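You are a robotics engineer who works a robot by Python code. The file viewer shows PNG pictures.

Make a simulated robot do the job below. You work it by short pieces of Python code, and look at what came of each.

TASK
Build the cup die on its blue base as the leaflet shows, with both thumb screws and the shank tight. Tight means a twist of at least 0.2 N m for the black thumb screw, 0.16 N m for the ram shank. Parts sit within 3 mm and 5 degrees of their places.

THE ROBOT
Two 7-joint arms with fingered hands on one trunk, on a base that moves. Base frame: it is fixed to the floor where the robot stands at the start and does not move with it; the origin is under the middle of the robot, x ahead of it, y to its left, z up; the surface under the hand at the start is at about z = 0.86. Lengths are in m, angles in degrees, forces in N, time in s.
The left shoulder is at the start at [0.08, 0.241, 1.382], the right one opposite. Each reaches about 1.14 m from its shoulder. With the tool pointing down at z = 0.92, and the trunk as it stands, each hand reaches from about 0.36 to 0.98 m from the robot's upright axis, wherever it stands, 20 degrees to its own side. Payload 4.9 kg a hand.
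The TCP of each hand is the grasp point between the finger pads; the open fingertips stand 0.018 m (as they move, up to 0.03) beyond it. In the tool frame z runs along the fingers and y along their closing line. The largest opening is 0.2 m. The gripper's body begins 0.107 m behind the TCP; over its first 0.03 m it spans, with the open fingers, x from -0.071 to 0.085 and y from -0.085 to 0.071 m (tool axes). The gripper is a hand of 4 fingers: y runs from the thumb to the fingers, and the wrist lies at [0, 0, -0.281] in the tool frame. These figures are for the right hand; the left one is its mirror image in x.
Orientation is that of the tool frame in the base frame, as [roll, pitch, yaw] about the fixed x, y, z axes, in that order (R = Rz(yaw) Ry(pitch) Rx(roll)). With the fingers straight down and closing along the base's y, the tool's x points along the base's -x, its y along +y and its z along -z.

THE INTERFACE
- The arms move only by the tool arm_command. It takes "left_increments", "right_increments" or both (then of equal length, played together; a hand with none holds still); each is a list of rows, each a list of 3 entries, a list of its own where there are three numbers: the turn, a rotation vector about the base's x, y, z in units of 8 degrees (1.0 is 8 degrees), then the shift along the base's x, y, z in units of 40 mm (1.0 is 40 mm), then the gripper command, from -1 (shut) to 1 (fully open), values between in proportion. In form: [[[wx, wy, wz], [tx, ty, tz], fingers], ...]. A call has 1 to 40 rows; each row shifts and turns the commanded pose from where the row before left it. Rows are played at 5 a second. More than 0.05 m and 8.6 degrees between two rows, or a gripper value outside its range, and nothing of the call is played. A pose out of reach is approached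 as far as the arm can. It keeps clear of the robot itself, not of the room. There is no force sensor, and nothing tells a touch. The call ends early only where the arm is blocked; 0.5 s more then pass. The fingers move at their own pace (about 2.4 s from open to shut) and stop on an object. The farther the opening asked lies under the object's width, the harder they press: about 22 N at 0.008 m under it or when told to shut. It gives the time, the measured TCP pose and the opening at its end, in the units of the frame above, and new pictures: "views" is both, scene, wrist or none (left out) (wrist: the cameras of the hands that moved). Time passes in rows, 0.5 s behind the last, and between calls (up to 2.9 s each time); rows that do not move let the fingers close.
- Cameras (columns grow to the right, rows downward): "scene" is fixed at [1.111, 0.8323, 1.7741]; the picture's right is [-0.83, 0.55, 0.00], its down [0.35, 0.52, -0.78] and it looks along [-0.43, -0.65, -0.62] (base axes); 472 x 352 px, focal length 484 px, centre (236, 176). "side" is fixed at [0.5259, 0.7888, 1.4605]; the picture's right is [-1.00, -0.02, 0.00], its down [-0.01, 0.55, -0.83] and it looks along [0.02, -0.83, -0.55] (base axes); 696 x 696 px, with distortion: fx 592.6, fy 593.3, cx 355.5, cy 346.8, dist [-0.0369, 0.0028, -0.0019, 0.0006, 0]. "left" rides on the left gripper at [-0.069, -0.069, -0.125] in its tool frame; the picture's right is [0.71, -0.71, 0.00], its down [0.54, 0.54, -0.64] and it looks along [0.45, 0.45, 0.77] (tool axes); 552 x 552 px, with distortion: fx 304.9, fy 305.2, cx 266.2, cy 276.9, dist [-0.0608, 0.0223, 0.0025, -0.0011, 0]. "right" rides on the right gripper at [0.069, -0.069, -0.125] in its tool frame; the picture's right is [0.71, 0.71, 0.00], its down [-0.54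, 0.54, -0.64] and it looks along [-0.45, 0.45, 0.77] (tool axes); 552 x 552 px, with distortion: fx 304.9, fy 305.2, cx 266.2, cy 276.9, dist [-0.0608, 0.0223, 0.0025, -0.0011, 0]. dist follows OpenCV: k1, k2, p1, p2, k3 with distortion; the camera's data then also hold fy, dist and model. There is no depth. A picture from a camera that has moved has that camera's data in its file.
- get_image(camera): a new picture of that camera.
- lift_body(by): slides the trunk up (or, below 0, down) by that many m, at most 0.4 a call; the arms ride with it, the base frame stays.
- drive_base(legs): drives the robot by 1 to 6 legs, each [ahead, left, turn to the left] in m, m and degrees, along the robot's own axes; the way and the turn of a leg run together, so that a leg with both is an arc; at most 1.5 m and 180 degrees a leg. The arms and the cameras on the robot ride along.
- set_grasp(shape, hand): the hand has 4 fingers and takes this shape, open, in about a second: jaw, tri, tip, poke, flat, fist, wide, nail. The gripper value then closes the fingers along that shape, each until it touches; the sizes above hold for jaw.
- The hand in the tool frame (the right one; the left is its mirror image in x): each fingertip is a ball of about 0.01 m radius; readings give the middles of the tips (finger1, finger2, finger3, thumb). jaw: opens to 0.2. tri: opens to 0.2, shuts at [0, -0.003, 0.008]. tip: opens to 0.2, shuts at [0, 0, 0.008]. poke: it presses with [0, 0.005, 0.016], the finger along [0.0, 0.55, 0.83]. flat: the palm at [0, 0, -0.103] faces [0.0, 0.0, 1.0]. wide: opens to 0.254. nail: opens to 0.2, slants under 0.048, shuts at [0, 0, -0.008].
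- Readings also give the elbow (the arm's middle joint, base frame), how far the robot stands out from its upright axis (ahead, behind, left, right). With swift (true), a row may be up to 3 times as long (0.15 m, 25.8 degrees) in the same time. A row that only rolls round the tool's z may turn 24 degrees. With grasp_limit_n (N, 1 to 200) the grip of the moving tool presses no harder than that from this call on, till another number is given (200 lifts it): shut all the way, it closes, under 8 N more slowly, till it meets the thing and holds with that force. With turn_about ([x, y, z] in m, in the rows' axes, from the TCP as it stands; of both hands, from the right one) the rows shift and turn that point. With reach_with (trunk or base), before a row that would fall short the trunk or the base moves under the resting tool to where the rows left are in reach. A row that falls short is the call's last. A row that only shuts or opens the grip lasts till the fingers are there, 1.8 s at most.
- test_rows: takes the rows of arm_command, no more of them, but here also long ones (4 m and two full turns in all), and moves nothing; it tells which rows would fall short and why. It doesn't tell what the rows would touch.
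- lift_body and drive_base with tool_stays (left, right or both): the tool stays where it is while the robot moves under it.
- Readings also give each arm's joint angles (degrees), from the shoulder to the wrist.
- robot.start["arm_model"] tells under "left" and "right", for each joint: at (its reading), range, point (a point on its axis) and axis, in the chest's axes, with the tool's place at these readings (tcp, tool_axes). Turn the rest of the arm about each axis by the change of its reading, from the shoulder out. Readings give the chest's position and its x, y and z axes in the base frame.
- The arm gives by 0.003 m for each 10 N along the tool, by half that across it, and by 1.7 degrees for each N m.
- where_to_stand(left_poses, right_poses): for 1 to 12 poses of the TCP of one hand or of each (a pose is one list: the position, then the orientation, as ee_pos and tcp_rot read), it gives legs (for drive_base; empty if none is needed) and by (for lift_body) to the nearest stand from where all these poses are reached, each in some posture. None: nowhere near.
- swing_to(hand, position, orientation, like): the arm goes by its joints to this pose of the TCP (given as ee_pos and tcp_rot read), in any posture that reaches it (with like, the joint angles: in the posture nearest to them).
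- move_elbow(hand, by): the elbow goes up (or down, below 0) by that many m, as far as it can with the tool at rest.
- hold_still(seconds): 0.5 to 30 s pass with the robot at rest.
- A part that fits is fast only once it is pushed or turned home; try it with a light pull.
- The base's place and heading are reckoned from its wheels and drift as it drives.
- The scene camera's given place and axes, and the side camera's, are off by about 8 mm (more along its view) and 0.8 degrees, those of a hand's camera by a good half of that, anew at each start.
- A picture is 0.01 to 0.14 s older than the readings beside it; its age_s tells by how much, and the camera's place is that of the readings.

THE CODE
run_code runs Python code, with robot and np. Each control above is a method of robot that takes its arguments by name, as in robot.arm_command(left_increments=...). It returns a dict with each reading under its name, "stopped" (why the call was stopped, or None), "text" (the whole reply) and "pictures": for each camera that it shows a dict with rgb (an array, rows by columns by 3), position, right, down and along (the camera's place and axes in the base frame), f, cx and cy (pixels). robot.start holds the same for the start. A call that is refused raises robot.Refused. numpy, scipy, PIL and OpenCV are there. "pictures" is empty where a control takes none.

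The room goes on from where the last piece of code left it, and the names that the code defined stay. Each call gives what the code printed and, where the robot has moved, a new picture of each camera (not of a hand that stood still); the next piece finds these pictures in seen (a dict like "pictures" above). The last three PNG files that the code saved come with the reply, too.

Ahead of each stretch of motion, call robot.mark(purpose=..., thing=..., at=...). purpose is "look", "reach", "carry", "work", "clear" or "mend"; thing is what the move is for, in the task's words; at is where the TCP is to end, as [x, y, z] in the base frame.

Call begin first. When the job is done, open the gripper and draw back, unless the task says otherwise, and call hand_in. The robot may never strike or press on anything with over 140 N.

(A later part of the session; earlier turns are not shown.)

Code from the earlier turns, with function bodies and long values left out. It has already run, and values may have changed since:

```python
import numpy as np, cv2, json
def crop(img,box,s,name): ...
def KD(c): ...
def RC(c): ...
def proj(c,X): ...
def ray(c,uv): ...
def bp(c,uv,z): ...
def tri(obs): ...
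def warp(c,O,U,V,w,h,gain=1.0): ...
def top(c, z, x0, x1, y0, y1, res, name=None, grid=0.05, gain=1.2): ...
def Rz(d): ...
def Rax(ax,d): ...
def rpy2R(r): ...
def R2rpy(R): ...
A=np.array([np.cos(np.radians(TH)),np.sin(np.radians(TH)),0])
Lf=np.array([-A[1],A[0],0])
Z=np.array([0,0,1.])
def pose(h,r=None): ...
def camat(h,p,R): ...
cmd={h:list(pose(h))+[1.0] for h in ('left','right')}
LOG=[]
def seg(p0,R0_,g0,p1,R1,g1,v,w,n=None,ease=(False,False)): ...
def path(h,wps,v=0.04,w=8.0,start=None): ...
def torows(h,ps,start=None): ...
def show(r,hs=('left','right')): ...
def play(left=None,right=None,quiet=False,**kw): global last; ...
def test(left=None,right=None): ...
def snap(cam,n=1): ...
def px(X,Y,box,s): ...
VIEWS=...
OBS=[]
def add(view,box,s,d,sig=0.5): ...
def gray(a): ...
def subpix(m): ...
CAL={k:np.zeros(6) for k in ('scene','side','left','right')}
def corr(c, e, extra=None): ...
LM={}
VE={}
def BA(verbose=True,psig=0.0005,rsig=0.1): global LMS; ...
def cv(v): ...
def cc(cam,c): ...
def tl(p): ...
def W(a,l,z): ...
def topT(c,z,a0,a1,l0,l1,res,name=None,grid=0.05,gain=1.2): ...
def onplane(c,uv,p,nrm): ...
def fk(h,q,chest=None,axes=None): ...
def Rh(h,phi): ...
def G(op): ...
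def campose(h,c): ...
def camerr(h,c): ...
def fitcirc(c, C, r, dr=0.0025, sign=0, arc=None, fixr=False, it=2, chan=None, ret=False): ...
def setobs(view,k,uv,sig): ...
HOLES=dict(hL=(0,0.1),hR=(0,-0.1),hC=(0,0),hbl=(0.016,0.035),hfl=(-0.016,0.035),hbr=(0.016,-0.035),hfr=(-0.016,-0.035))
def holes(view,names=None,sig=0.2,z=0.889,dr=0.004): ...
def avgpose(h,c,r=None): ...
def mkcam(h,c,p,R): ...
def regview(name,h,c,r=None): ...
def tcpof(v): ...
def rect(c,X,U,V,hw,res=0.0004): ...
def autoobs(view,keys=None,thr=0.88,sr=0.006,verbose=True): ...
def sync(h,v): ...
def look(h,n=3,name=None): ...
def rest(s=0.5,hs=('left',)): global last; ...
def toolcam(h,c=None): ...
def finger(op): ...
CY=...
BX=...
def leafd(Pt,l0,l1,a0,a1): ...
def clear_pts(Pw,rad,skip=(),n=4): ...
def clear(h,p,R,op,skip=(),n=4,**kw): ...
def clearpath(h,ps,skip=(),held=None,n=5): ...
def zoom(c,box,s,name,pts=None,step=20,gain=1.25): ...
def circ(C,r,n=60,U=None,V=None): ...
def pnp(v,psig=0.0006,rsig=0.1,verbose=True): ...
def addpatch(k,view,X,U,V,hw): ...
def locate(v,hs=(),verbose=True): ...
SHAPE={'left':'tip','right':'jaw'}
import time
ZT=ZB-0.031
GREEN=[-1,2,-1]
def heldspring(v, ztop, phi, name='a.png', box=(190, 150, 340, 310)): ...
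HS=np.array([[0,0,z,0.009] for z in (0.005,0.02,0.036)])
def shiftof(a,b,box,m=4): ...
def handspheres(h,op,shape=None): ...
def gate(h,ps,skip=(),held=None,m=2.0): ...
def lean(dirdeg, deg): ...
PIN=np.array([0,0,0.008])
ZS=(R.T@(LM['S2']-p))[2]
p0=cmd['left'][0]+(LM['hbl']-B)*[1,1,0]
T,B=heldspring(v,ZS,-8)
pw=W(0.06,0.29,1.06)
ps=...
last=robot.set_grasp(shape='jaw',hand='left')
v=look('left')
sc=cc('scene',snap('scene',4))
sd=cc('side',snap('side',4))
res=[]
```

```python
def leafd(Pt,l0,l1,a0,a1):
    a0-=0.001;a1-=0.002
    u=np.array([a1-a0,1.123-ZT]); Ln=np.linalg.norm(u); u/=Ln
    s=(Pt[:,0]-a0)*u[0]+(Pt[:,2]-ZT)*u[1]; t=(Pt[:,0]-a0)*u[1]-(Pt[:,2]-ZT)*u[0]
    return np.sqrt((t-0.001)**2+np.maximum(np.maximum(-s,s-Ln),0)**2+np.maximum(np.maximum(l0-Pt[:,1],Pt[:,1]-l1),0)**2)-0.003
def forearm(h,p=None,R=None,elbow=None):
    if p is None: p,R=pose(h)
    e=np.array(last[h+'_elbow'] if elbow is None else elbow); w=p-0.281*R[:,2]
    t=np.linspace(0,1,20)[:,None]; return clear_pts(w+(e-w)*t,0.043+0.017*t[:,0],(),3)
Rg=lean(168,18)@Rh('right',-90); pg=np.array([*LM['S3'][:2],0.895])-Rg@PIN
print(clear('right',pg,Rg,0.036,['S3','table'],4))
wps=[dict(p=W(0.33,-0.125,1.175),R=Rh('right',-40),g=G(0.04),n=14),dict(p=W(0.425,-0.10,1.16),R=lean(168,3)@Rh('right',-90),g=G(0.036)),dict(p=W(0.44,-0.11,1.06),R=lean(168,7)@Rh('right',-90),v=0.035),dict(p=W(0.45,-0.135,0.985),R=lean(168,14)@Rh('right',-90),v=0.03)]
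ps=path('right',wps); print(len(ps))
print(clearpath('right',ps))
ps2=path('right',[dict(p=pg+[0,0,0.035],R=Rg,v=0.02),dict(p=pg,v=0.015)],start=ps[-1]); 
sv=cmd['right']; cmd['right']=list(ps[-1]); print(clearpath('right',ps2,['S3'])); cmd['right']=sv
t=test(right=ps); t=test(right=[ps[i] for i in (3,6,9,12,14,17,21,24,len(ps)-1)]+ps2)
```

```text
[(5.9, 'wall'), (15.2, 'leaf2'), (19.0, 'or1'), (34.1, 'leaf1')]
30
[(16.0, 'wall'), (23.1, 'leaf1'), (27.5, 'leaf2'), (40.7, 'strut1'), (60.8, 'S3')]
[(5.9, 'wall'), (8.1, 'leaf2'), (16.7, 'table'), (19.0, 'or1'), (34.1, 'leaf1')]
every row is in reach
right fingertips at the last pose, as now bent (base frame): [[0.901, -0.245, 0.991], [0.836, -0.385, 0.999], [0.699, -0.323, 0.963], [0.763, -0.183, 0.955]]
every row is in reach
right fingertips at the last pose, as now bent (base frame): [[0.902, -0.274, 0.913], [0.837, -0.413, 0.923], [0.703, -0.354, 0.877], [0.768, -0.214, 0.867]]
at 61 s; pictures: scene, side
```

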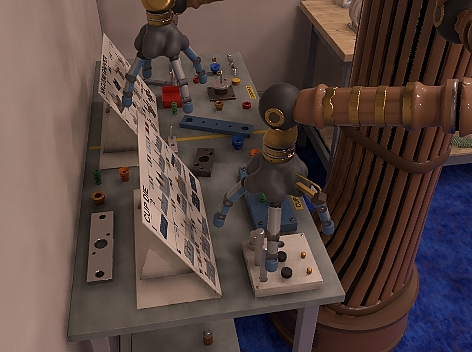

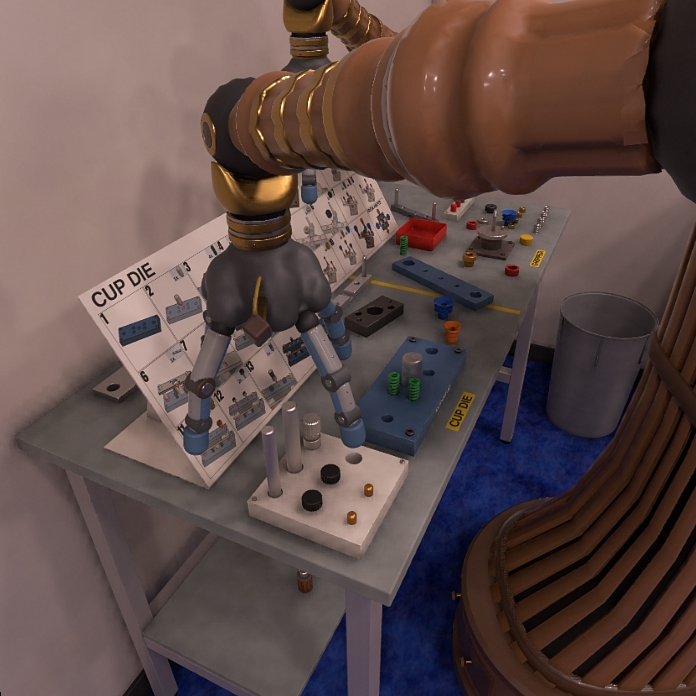

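```python
robot.mark(purpose='reach',thing='spring',at=pg.tolist())
ps=path('right',wps[:2]); gate('right',ps)
r=play(right=ps); print(last['right_opening'],last['right_fingertips'],last['right_elbow'],forearm('right'))
v=look('right'); locate(v)
zoom(cv(v),(0,0,552,400),2.6,'a.png',pts=[proj(cv(v),LM[k]) for k in LM],gain=1.4)
```

```text
clear [(23.1, 'leaf1'), (31.5, 'wall'), (86.8, 'leaf2'), (97.4, 'strut2'), (104.4, 'strut1')]
t 66.8 stopped None
right pos [ 0.7909 -0.241   1.1586] err mm [-1.3 -1.2 -1.4] rot err [-0.2  0.3 -0.1] open 0.0353 q [39.4, 93.2, -86.3, 84.1, 89.7, -93.6, 114.2]
0.0353 [[0.028, 0.0004, 0.0088], [0.0, 0.0275, 0.0075], [-0.0268, 0.0003, 0.0084], [0.0001, -0.0283, 0.0076]] [0.4523, -0.4913, 1.4102] [(62.2, 'wall'), (266.1, 'leaf2'), (271.3, 'leaf1')]
R21 err mm [-2.  -0.8 -1.2] rot [-0.16  0.29 -0.07] cam-tcp [-1.8  0.8  0.5]
at 67 s; pictures: scene, right, side, a.png
```

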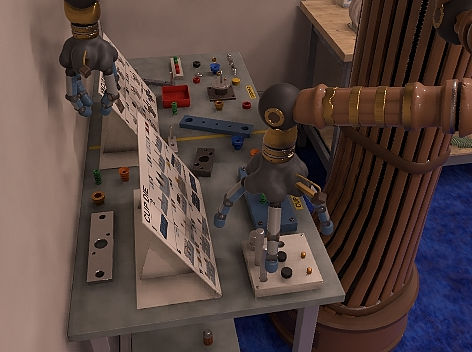

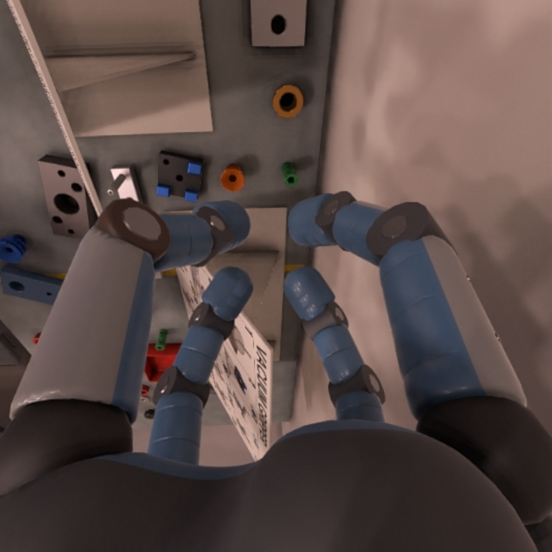

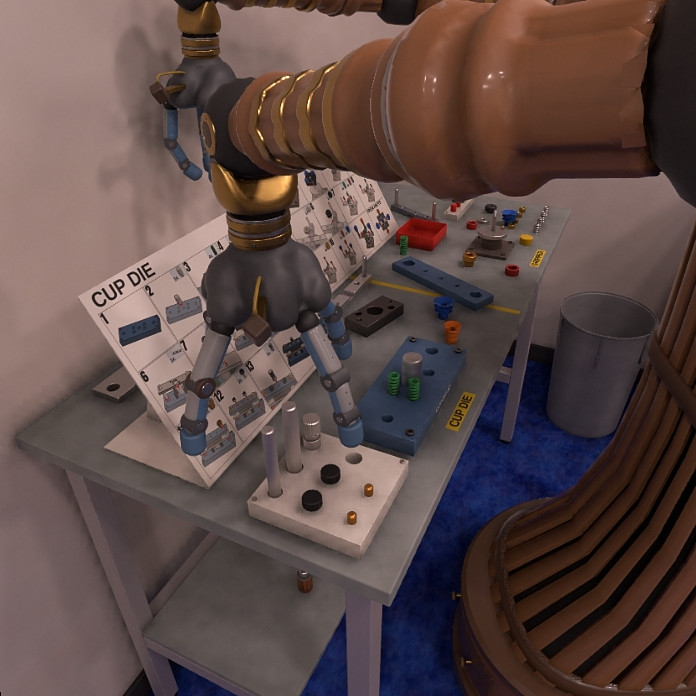

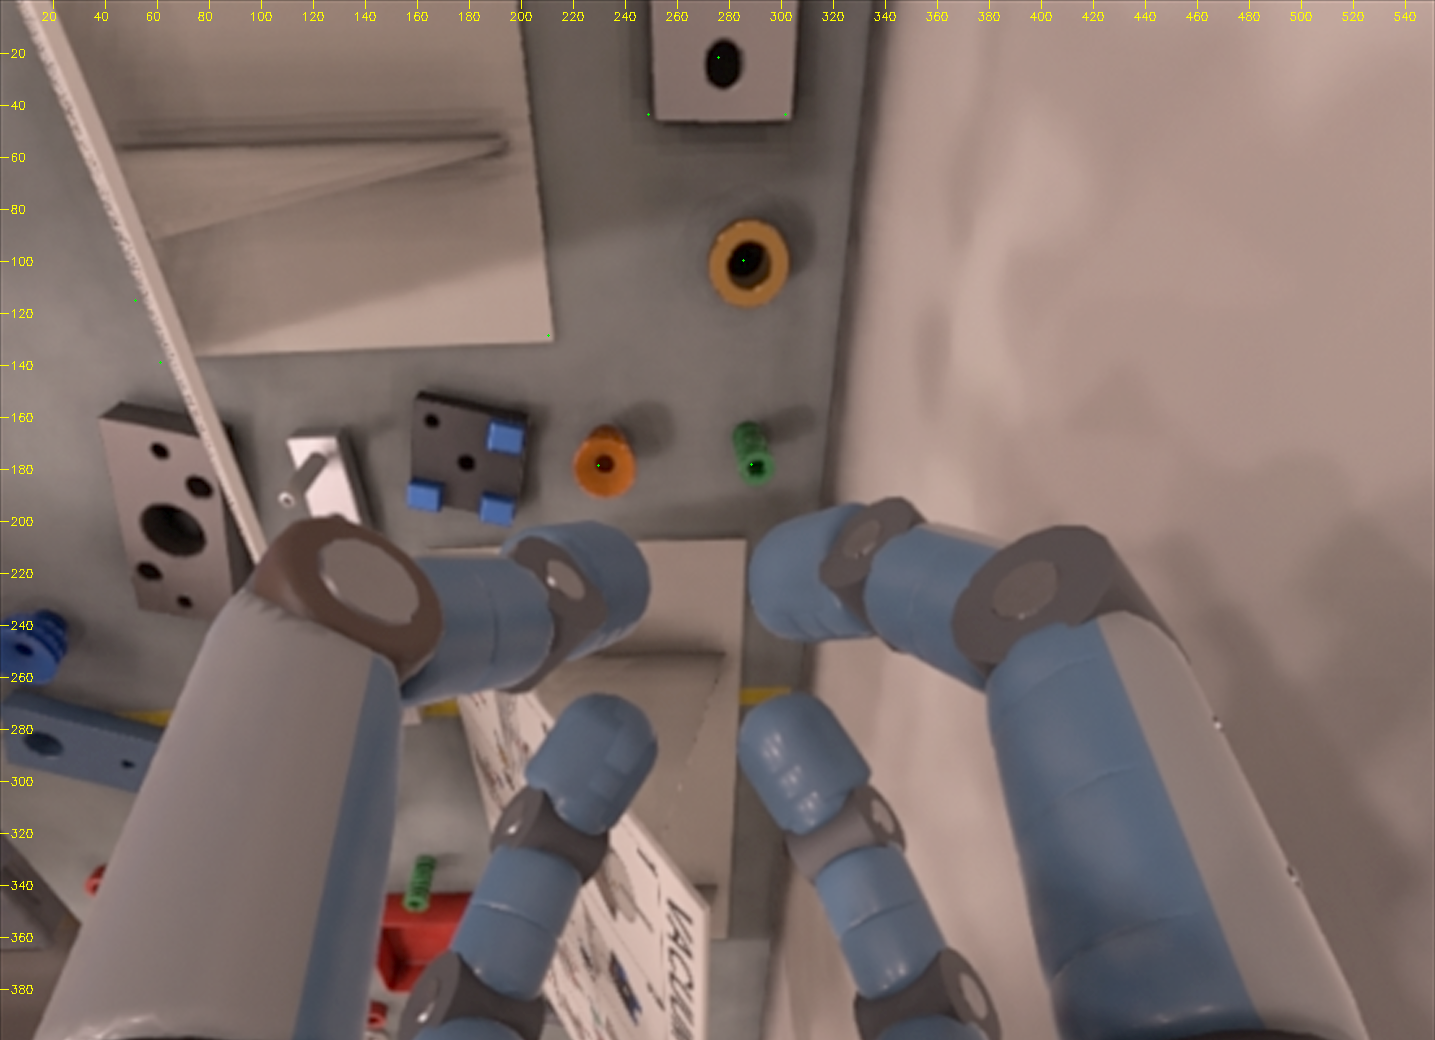

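```python
add('R21',(0,0),2.6,dict(S3=(757,467),B1=(749,266),or1=(605,467),pR=(724,63),pc1=(656,121),pc2=(794,120),f1c=(552,340),dC=(173,530),dD1=(199,487),dS1=(160,451),dD2=(149,571),dS2=(184,602),S4=(416,902)),sig=0.4)
add('R0',(80,0),3,dict(dC=(754,167),dD1=(708,263),dS1=(751,308),dD2=(806,60)),sig=0.4)
add('side',(340,170),6,dict(dC=(209,845),dD1=(111,862),dS1=(117,899),dD2=(307,824),dS2=(304,789),S4=(384,403)),sig=0.4)
add('L2',(0,0),2.6,dict(dC=(551,887),dD1=(605,881),dS1=(605,856),dD2=(498,894),dS2=(501,917)),sig=0.5)
add('scene',(140,40),8,dict(S4=(274,508)))
SKIP={'L6','L8','L9','L10','L13','L17'}
def BA(verbose=True,psig=0.0006,rsig=0.1,iters=6):
    global LMS
    from collections import Counter
    ob=[o for o in OBS if o[0] not in SKIP]
    cnt=Counter(o[1] for o in ob); names=[k for k in cnt if cnt[k]>=2]; obs=[o for o in ob if cnt[o[1]]>=2]
    for k in names:
        if k not in LM: LM[k]=tri([(cv(o[0]),o[2]) for o in obs if o[1]==k])[0]
    vs=[v for v in VIEWS if any(o[0]==v for o in obs)]; cams=list(CAL); hv=[v for v in vs if VIEWS[v][0] in ('left','right')]
    ci={k:6*i for i,k in enumerate(cams)}; n0=6*len(cams); vi={v:n0+6*i for i,v in enumerate(hv)}; n1=n0+6*len(hv); li={k:n1+3*i for i,k in enumerate(names)}; N=n1+3*len(names)
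    x=np.concatenate([CAL[k] for k in cams]+[VE.get(v,np.zeros(6)) for v in hv]+[LM[k] for k in names])
    pri=np.zeros(N)
    for k in cams:
        s=1.0 if k in('scene','side') else 0.55
        pri[ci[k]:ci[k]+6]=1/(np.array([0.006,0.006,0.01]+[np.radians(0.6)]*3)*s)**2
    for v in hv: pri[vi[v]:vi[v]+6]=1/np.array([psig]*3+[np.radians(rsig)]*3)**2
    for it in range(iters):
        H=np.diag(pri).copy(); g=pri*x; D={}
        for v in vs:
            b=[o for o in obs if o[0]==v]; X=np.array([x[li[o[1]]:li[o[1]]+3] for o in b]); uv=np.array([o[2] for o in b]); sg=np.array([o[3] for o in b])
            h,c0=VIEWS[v]; e=np.concatenate([x[ci[h]:ci[h]+6],x[vi[v]:vi[v]+6] if v in vi else np.zeros(6)])
            F=lambda e,X: proj(corr(c0,e[:6],e[6:]),X)
            f0=F(e,X); r=f0-uv; D[v]=(b,r); eps=1e-6
            J=np.zeros((len(b),2,N))
            for j in range(12 if v in vi else 6):
                e2=e.copy(); e2[j]+=eps; J[:,:,(ci[h]+j) if j<6 else (vi[v]+j-6)]=(F(e2,X)-f0)/eps
            for j in range(3):
                d=(F(e,X+eps*np.eye(3)[j])-f0)/eps
                for i,o in enumerate(b): J[i,:,li[o[1]]+j]=d[i]
            rn=r/sg[:,None]; w=(1/sg[:,None]**2/(1+(rn/2.5)**2)).ravel(); J=J.reshape(-1,N)
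            H+=J.T@(J*w[:,None]); g+=J.T@(w*r.ravel())
        for k1,k2,dz,sg in ZEQ:
            if k1 in li and k2 in li:
                j=np.zeros(N); j[li[k1]+2]=1; j[li[k2]+2]=-1; H+=np.outer(j,j)/sg**2; g+=j*(j@x-dz)/sg**2
        x=x-np.linalg.solve(H,g)
    sd_=np.sqrt(np.diag(np.linalg.inv(H)))
    for k in cams: CAL[k]=x[ci[k]:ci[k]+6]
    for v in hv: VE[v]=x[vi[v]:vi[v]+6]
    LM.update({k:x[li[k]:li[k]+3] for k in names}); LMS={k:sd_[li[k]:li[k]+3] for k in names}
    if verbose:
        for k in cams: print(k,np.round(CAL[k][:3]*1000,1),np.round(np.degrees(CAL[k][3:]),2),'sd',np.round(sd_[ci[k]:ci[k]+3]*1000,1),np.round(np.degrees(sd_[ci[k]+3:ci[k]+6]),2))
        for v in vs:
            b,r=D[v]; bad=[(o[1],np.round(e,1).tolist()) for o,e in zip(b,r) if np.abs(e).max()>2.5*o[3]]
            if bad or v in vs[-3:]: print(v,'rms',round(float(np.sqrt(np.mean(r**2))),2),'VE',np.round(VE[v][:3]*1000,1) if v in vi else '',np.round(np.degrees(VE[v][3:]),2) if v in vi else '',bad)
ZEQ=[(k,'hC',0,0.0001) for k in HOLES if k!='hC']+[(k,'s_bl',0,0.0003) for k in ('s_br','s_fl','s_fr')]+[('k1','k2',0,.0003),('d1','d2',0,.0003),('thin','thick',0,.0003),('t_fr','t_fl',0,.0003),('t_bl','t_fl',0,.0003),('lab1','lab2',0,.0002),('pc1','pR',0,.0003),('pc2','pR',0,.0003),('S3','S4',0,.0003),('S3','hC',0.0146,0.001)]+[(k,'dC',0,.0002) for k in ('dD1','dD2','dS1','dS2')]
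t0=time.time(); BA(); print(time.time()-t0)
for k in ('hC','hfr','hbr','lab1','S3','S4','B1','or1','pR','pc1','pc2','dC','dD1','dD2','dS1','dS2'): print(k,tl(LM[k]),np.round(LMS[k]*1000,1))
c=cv('R21'); print('table edge',tl(bp(c,px(845,250,(0,0),2.6),ZT)),tl(bp(c,px(826,450,(0,0),2.6),ZT)))
```

```text
scene [ 0.2 -4.9  9.4] [0.11 1.   0.29] sd [2.4 2.5 2.1] [0.11 0.11 0.09]
side [ 3.8 -0.1 -8.1] [0.23 0.07 0.3 ] sd [1.4 1.7 1.4] [0.08 0.09 0.08]
left [ 1.2  2.3 -0.7] [-0.22  0.12  0.11] sd [0.4 1.  1.1] [0.07 0.07 0.07]
right [-1.1 -0.8 -9. ] [-0.51  0.12  0.15] sd [1.1 1.3 1.3] [0.13 0.13 0.11]
L5 rms 0.17 VE [-0.5 -0.1 -0.5] [ 0.03  0.06 -0.02] [('hfl', [0.2, 0.5])]
L14 rms 0.32 VE [ 0.5 -0.4  0.2] [ 0.   -0.1  -0.08] [('hfr', [-0.2, -0.9])]
L15 rms 0.31 VE [ 0.1 -0.  -0.3] [-0.06 -0.01  0.08] [('hfr', [0.3, 0.8])]
L19 rms 0.04 VE [ 0.   0.7 -0.2] [ 0.07 -0.    0.01] []
L20 rms 0.04 VE [-0.  -0.5 -0.5] [ 0.05 -0.05  0.  ] []
R21 rms 0.19 VE [-0.   0.1 -0. ] [-0.02  0.   -0.  ] []
0.960242748260498
hC [-0.0008 -0.0011  0.8918] [0.3 0.3 1.5]
hfr [-0.0171 -0.0372  0.8918] [0.3 0.3 1.5]
hbr [ 0.0158 -0.0372  0.8918] [0.3 0.4 1.5]
lab1 [-0.0882  0.0254  0.8623] [0.4 0.3 1.6]
S3 [ 0.4683 -0.1636  0.9054] [0.8 0.7 1.6]
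S4 [ 0.2153 -0.5154  0.9054] [1.2 1.7 1.7]
B1 [ 0.4622 -0.0736  0.8889] [0.7 0.6 1.8]
or1 [ 0.3908 -0.1657  0.8965] [0.7 0.6 1.8]
pR [ 0.4509 -0.0002  0.873 ] [0.7 0.6 1.7]
pc1 [ 0.4216 -0.0198  0.8729] [0.7 0.6 1.7]
pc2 [ 0.4808 -0.0193  0.8731] [0.8 0.7 1.7]
dC [ 0.1504 -0.1976  0.8857] [0.5 0.6 1.6]
dD1 [ 0.1745 -0.1732  0.8857] [0.5 0.6 1.6]
dD2 [ 0.1262 -0.2222  0.8857] [0.5 0.6 1.6]
dS1 [ 0.1626 -0.1524  0.8857] [0.5 0.6 1.6]
dS2 [ 0.1373 -0.2437  0.8857] [0.7 0.8 1.6]
table edge [ 0.5119 -0.0722  0.8613] [ 0.5129 -0.1732  0.8613]
at 67 s; pictures: none, as the robot has not moved
```

```python
ZB=LM['hC'][2]
CY['S3']=(*tl(LM['S3'])[:2],0.0088,ZT,0.907); CY['B1']=(*tl(LM['B1'])[:2],0.02,ZT,0.89); CY['or1']=(*tl(LM['or1'])[:2],0.017,ZT,0.90)
Rg=lean(168,20)@Rh('right',-90); pg=np.array([*LM['S3'][:2],0.895])-Rg@PIN
print(clear('right',pg,Rg,0.036,['S3','table'],4))
ph=pg+0.052*Z-0.006*A+0.008*Lf
ps=path('right',[dict(p=W(0.44,-0.11,1.06),R=lean(168,8)@Rh('right',-90),v=0.035),dict(p=W(0.45,-0.135,0.99),R=lean(168,16)@Rh('right',-90),v=0.03),dict(p=ph,R=Rg,v=0.025)])
gate('right',ps,m=8)
print(forearm('right',pg,Rg,[0.45,-0.49,1.25]))
r=play(right=ps); print(last['right_opening'],last['right_fingertips'],last['right_elbow'],forearm('right'))
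v=look('right'); c=cv(v)
C,r_,e,pp=fitcirc(c,LM['S3'],0.0088,0.003,chan=GREEN,sign=-1,arc=(-180,0),fixr=True,ret=True,it=3); print(tl(C),r_,e)
zoom(c,(130,20,420,330),4,'a.png',pts=list(pp)+list(proj(c,circ(LM['S3']*[1,1,0]+[0,0,ZT],0.0086,24)))+[proj(c,LM[k]) for k in ('B1','or1','f1c')],gain=1.5)
```

```text
[(6.1, 'wall'), (14.4, 'leaf2'), (20.2, 'or1'), (26.9, 'leaf1')]
clear [(12.1, 'wall'), (14.5, 'leaf2'), (29.1, 'S3'), (29.3, 'leaf1'), (39.4, 'strut1')]
[(26.9, 'leaf1'), (53.1, 'leaf2'), (93.6, 'strut2')]
t 69.5 stopped None
right pos [ 0.7983 -0.3063  0.9533] err mm [-2.5 -2.1 -1.2] rot err [-0.1  0.3 -0.1] open 0.0353 q [44.9, 82.3, -103.2, 91.9, 61.1, -76.5, 123.3]
0.0353 [[0.028, 0.0004, 0.0088], [0.0, 0.0275, 0.0075], [-0.0268, 0.0003, 0.0084], [0.0001, -0.0283, 0.0076]] [0.4248, -0.5263, 1.32] [(61.4, 'leaf1'), (92.5, 'leaf2'), (107.5, 'wall')]
R22 err mm [-2.9 -1.7 -1.4] rot [-0.04  0.36 -0.09] cam-tcp [-1.1  1.  -0.4]
[ 0.4677 -0.163   0.9054] 0.0088 0.0001945740817857651
at 69 s; pictures: scene, right, side, a.png
```

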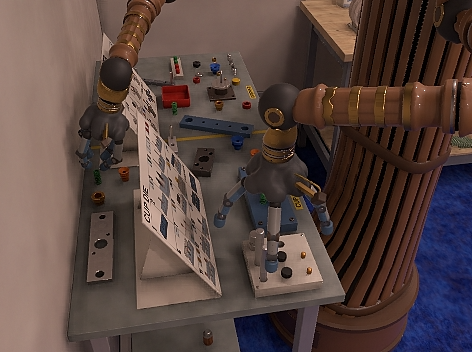

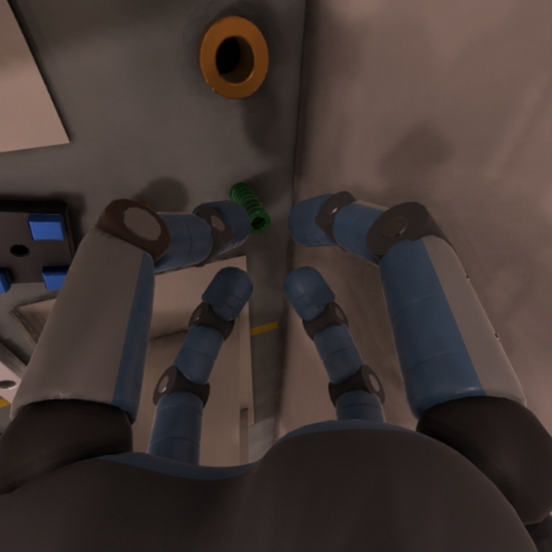

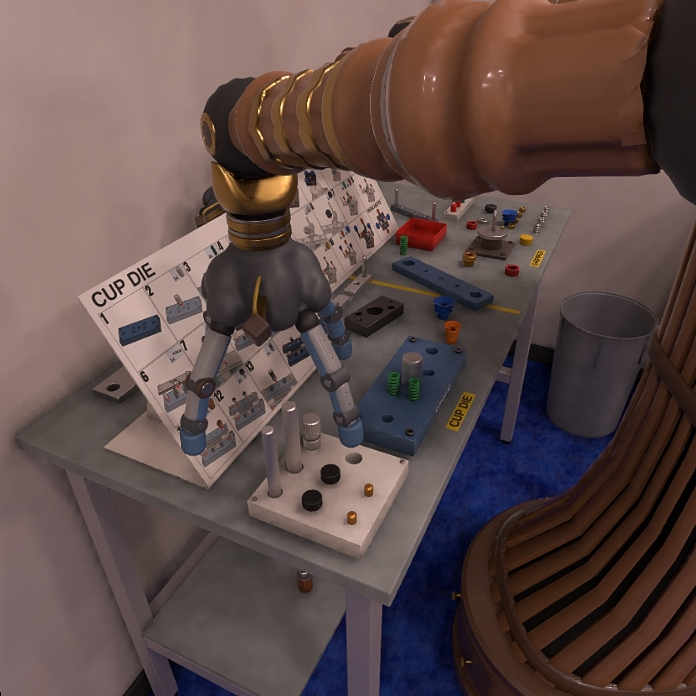

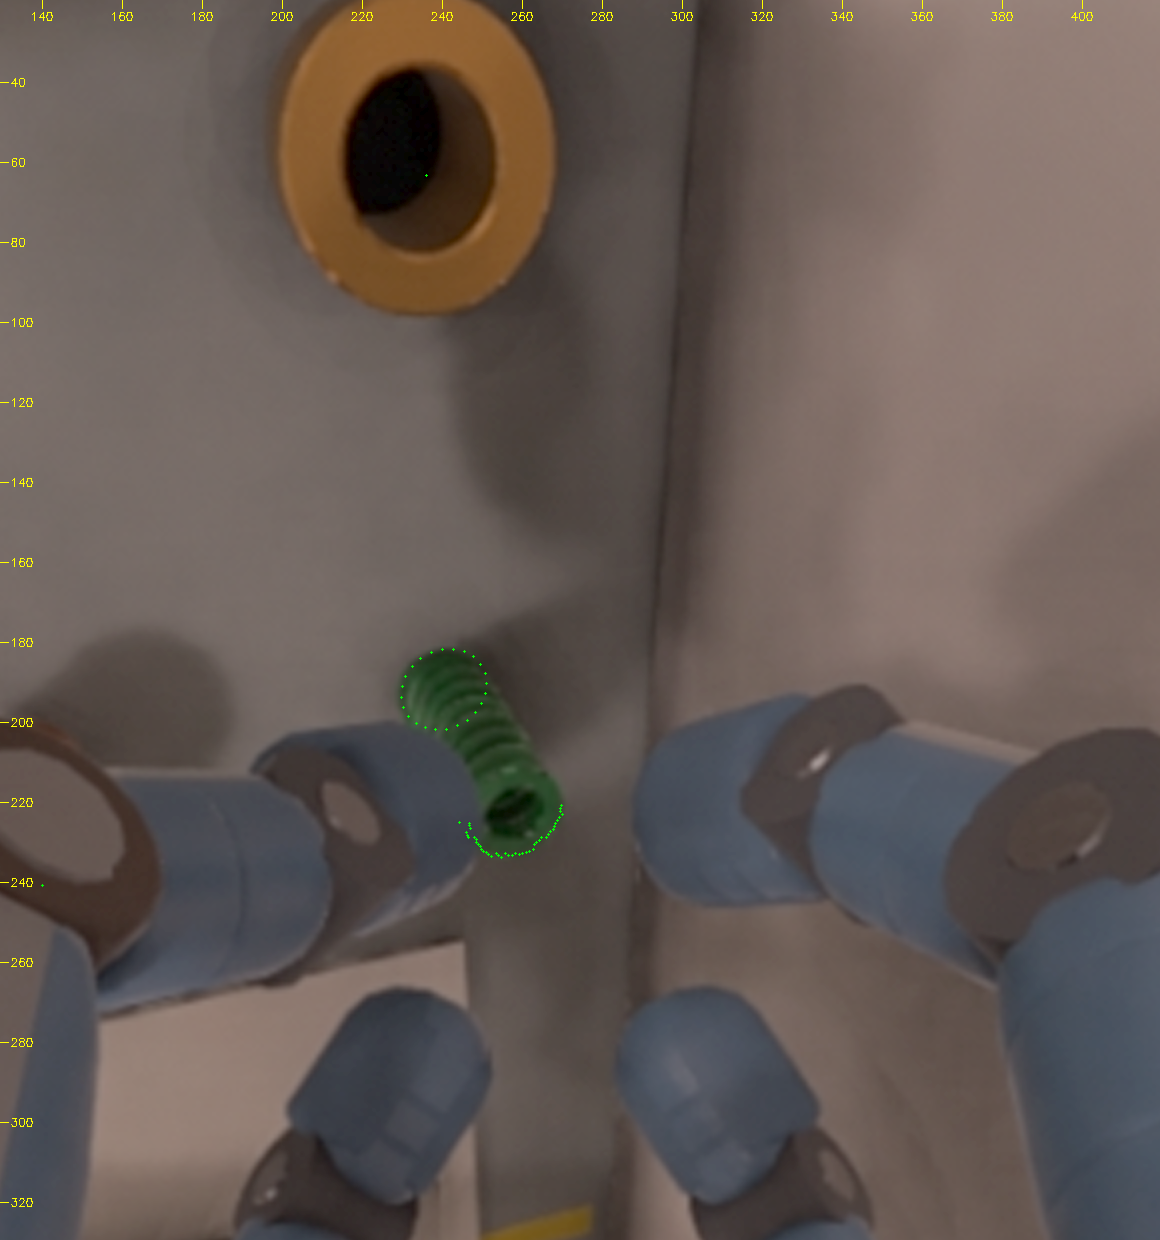

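```python
c=cv('R22')
Cb,rb,e=fitcirc(c,LM['B1'],0.0105,0.004,it=3); print('bush bore',tl(Cb),2*rb,e); setobs('R22','B1',proj(c,Cb),0.3)
Co,ro,e=fitcirc(c,Cb,0.0185,0.002,it=3,chan=[1,0,-1],sign=-1); print('flange',2*ro)
setobs('R22','S3',proj(c,C),0.4); setobs('R22','f1c',[69,142.5],1.0)
BA()
for k in ('S3','B1'): print(k,tl(LM[k]),np.round(LMS[k]*1000,1))
tc=toolcam('right'); print('tool axis in the picture',proj(tc,np.array([[0,0,0.008],[0,0,0.05]])),proj(toolcam('left'),np.array([[0,0,0.008],[0,0,0.05]])))
sync('right','R22')
pg=np.array([*LM['S3'][:2],0.8945])-Rg@PIN
ps=path('right',[dict(p=pg+0.028*Z,R=Rg,v=0.015),dict(p=pg,v=0.012)])
gate('right',ps,['S3'],m=4)
r=play(right=ps)
v=look('right'); c=cv(v)
C,r_,e,pp=fitcirc(c,LM['S3'],0.0088,0.003,chan=GREEN,sign=-1,arc=(-180,0),fixr=True,ret=True,it=3); print(tl(C),r_,e)
p,R=tcpof(v); print('pinch point',tl(p+R@PIN))
zoom(c,(170,150,370,340),5,'a.png',pts=list(pp)+[proj(c,p+R@PIN)],gain=1.5)
```

```text
bush bore [ 0.4616 -0.0724  0.8889] 0.020416961954022834 5.1017269979304215e-05
flange 0.03599522745016131
scene [ 0.3 -4.7 10.3] [0.11 1.   0.28] sd [2.4 2.5 1.9] [0.11 0.11 0.09]
side [ 4.  -0.  -7.5] [0.22 0.06 0.29] sd [1.4 1.7 1.3] [0.08 0.08 0.08]
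left [ 1.2  2.2 -0.4] [-0.21  0.14  0.1 ] sd [0.4 0.9 1. ] [0.07 0.07 0.06]
right [-0.9 -0.8 -8.3] [-0.49  0.11  0.15] sd [1.  1.2 1.1] [0.12 0.13 0.1 ]
L5 rms 0.17 VE [-0.4 -0.1 -0.5] [ 0.03  0.06 -0.01] [('hfl', [0.2, 0.5])]
L14 rms 0.37 VE [ 0.6 -0.4  0.2] [-0.   -0.1  -0.08] [('hfr', [-0.2, -1.1])]
L20 rms 0.05 VE [-0.1 -0.5 -0.5] [ 0.05 -0.05  0.  ] []
R21 rms 0.21 VE [-0.   0.4  0. ] [ 0.02  0.02 -0.  ] []
R22 rms 0.19 VE [ 0.  -0.3 -0.1] [-0.02 -0.01 -0.02] []
S3 [ 0.468  -0.1633  0.9054] [0.6 0.6 1.5]
B1 [ 0.462  -0.0732  0.8885] [0.7 0.5 1.7]
tool axis in the picture [[267.2573 256.7056]
 [266.8886 219.4022]] [[263.2663 251.9258]
 [263.5454 214.2289]]
clear [(6.4, 'wall'), (8.6, 'leaf2'), (15.5, 'table'), (19.6, 'or1'), (26.2, 'leaf1')]
t 71.3 stopped None
right pos [ 0.8039 -0.3119  0.9029] err mm [1.1 1.7 0.9] rot err [ 0.1 -0.1  0.4] open 0.0353 q [44.1, 79.7, -106.4, 88.4, 58.5, -72.1, 122.9]
R23 err mm [0.8 1.6 0.7] rot [ 0.06 -0.1   0.32] cam-tcp [-1.1 -0.4 -0.3]
[ 0.4682 -0.1629  0.9054] 0.0088 0.00018124904210816114
pinch point [ 0.468  -0.1615  0.8952]
at 71 s; pictures: scene, right, side, a.png
```

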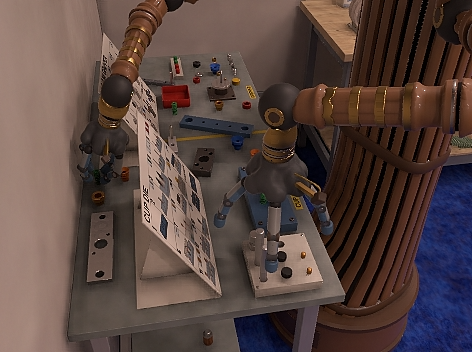

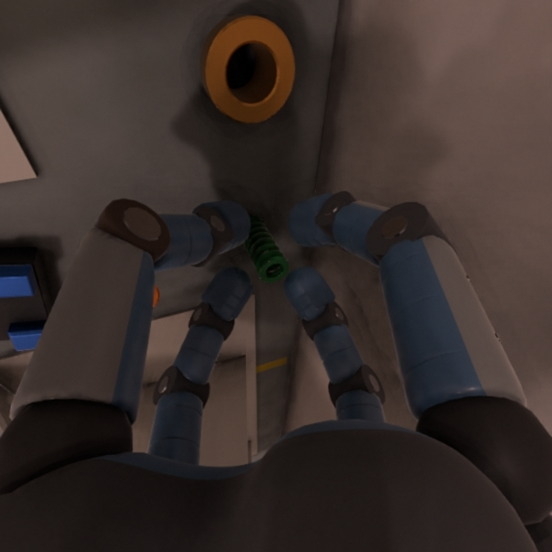

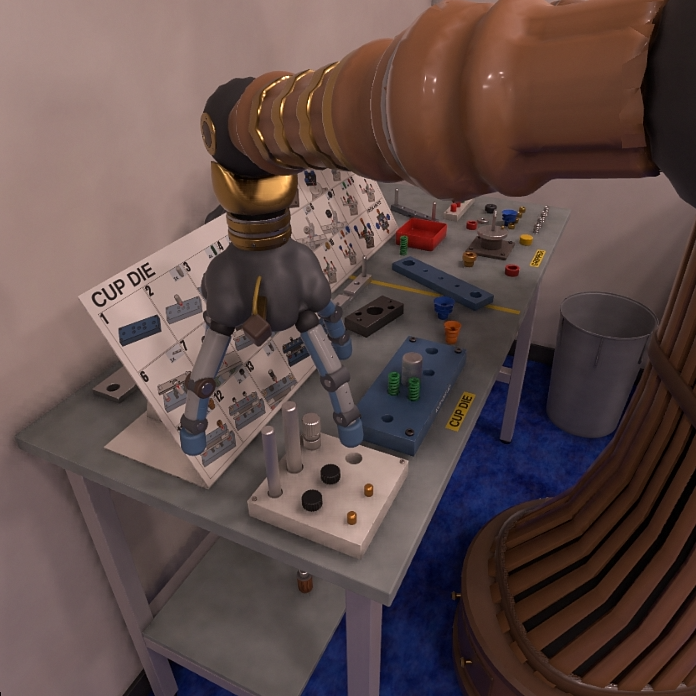

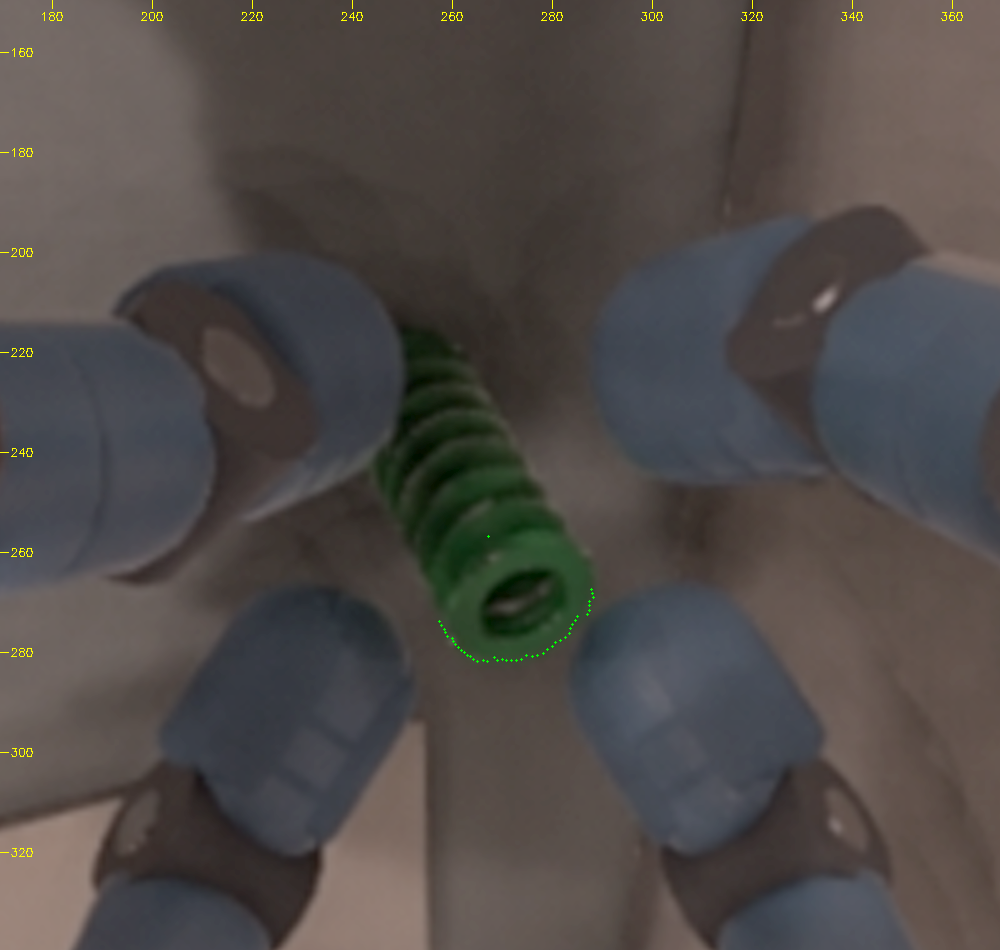

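```python
ps=path('right',[dict(d=-0.0013*Lf,n=1,ease=False,g=G(0.028)),dict(hold=2,g=-1.0),dict(d=0.02*Z-0.003*A,v=0.01)])
r=play(right=ps,grasp_limit_n=9); print(last['right_opening'],last['right_fingertips'])
v=look('right'); c=cv(v)
zoom(c,(170,150,370,340),5,'a.png',gain=1.5)
```

```text
t 74.2 stopped None
right pos [ 0.8003 -0.3133  0.9226] err mm [0.8 0.3 0.6] rot err [ 0.1 -0.1  0.4] open 0.0146 q [45.0, 80.7, -105.1, 90.3, 59.2, -73.8, 122.8]
0.0146 [[0.0147, -0.0003, 0.0079], [-0.0005, 0.0174, 0.0076], [-0.0163, -0.0002, 0.008], [-0.0001, -0.0164, 0.0078]]
R24 err mm [0.6 0.3 0.4] rot [ 0.05 -0.13  0.33] cam-tcp [-0.6  0.  -0.4]
at 74 s; pictures: scene, right, side, a.png
```

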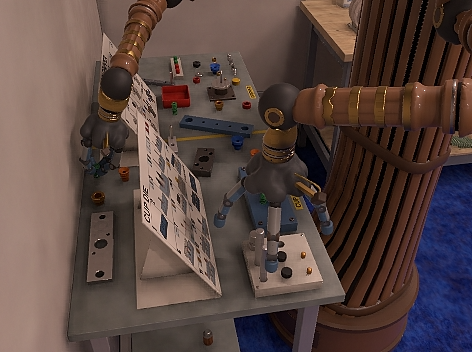

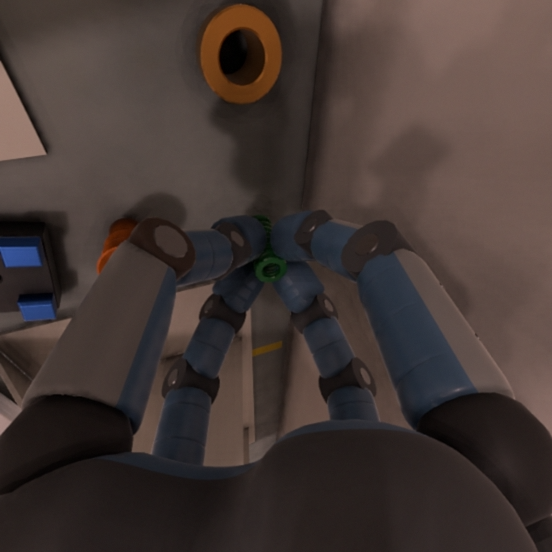

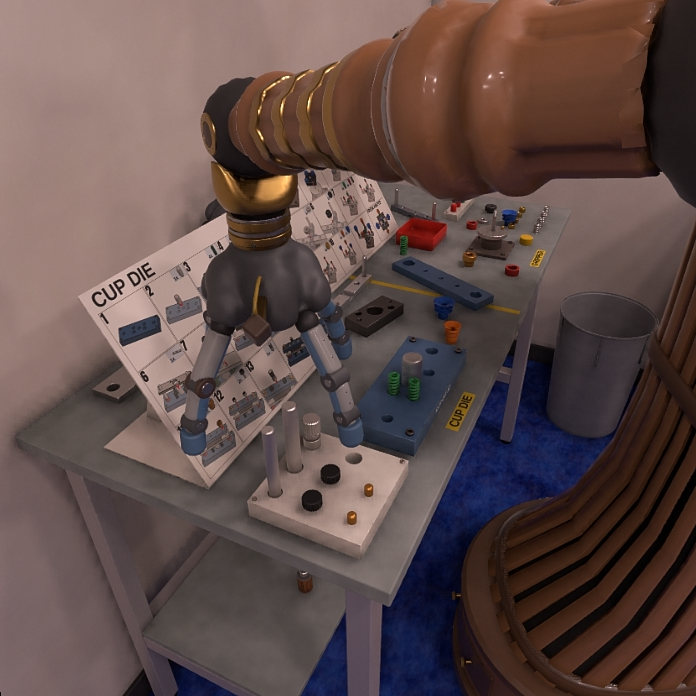

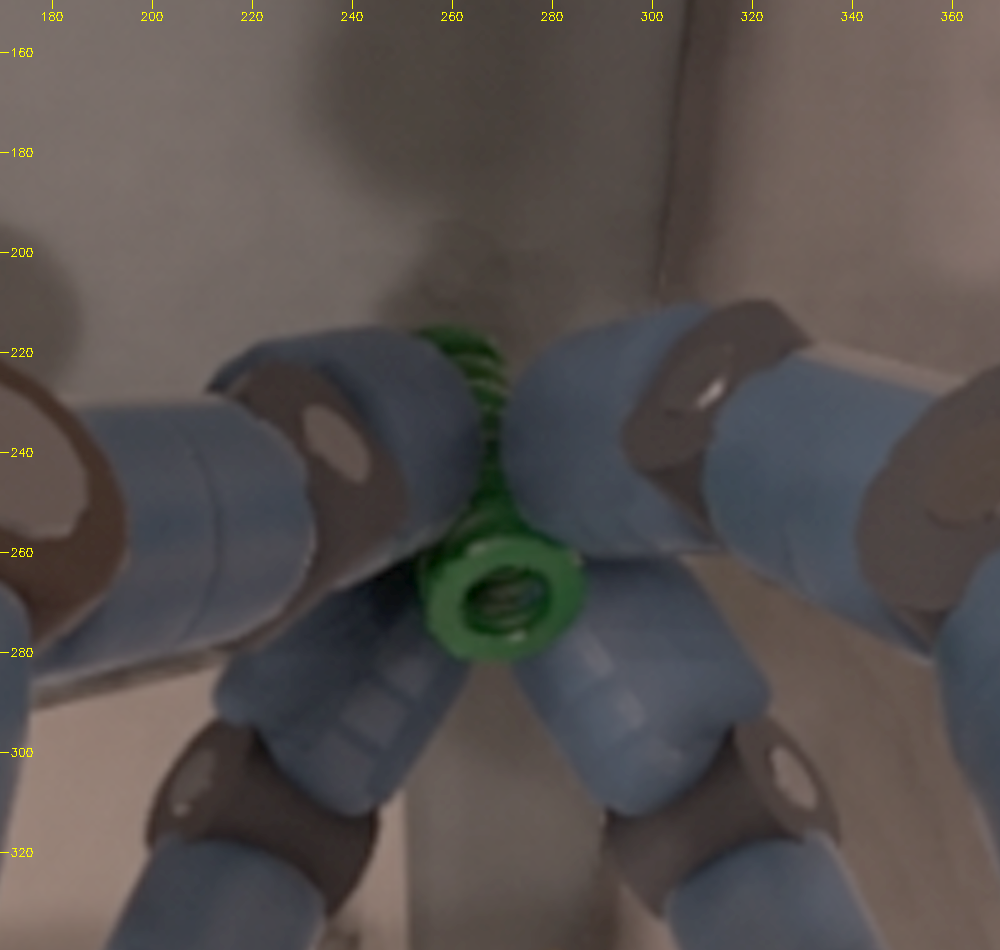

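```python
del CY['S3']
h_=LM['hfr']; Rp=lean(233,8)@Rh('right',-24.6)
pt=np.array([h_[0],h_[1],0.975])
robot.mark(purpose='carry',thing='spring',at=[pt[0],pt[1],0.925])
ps=path('right',[dict(p=W(0.45,-0.135,0.99),R=lean(168,16)@Rh('right',-90),v=0.03),dict(p=W(0.44,-0.11,1.06),R=lean(168,8)@Rh('right',-90),v=0.035),dict(p=W(0.425,-0.11,1.15),R=lean(168,3)@Rh('right',-90)),dict(p=W(0.38,-0.135,1.19),R=lean(168,3)@Rh('right',-82)),dict(p=W(0.29,-0.14,1.185),R=Rh('right',-68)),dict(p=W(0.19,-0.11,1.13),R=Rh('right',-52),v=0.045),dict(p=W(0.02,-0.05,1.01),R=Rp,v=0.045),dict(p=pt,v=0.03)])
gate('right',ps,held=HS,m=8); t=test(right=ps); assert 'every row' in t['text']
r=play(right=ps); print(last['right_opening'],last['right_fingertips'])
v=look('right'); locate(v,['hR'])
sd=cc('side',snap('side',4))
zoom(cv(v),(130,60,400,330),4,'a.png',gain=1.5,pts=[proj(cv(v),LM[k]) for k in LM])
zoom(sd,(385,310,475,400),10,'b.png',step=10,gain=1.5)
```

```text
clear [(8.8, 'leaf2'), (10.4, 'punch'), (16.2, 'wall'), (23.4, 'table'), (28.1, 'leaf1')]
every row is in reach
right fingertips at the last pose, as now bent (base frame): [[0.418, 0.018, 0.969], [0.434, 0.001, 0.971], [0.416, -0.014, 0.966], [0.402, 0.004, 0.966]]
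t 79.9 stopped None
right pos [0.4159 0.0023 0.9743] err mm [-0.1  1.7 -0.7] rot err [ 0.1 -0.1 -0.2] open 0.0145 q [29.0, 78.6, -106.4, 136.9, 62.1, -86.3, 114.7]
0.0145 [[0.0147, -0.0003, 0.0079], [0.001, 0.017, 0.0072], [-0.0169, -0.0002, 0.0068], [-0.0001, -0.0164, 0.0078]]
R25 err mm [-1.1  2.1 -0.4] rot [ 0.02 -0.01 -0.15] cam-tcp [-2.5  0.9  0.7]
R25 n 3 rms 0.07 VE [ 1.1 -0.6  0.8] [-0.06 -0.23  0.01] tcp [-0.0172 -0.0357  0.9757] vs cmd [-0.1  1.5  0.7]
at 80 s; pictures: scene, right, side, a.png, b.png
```

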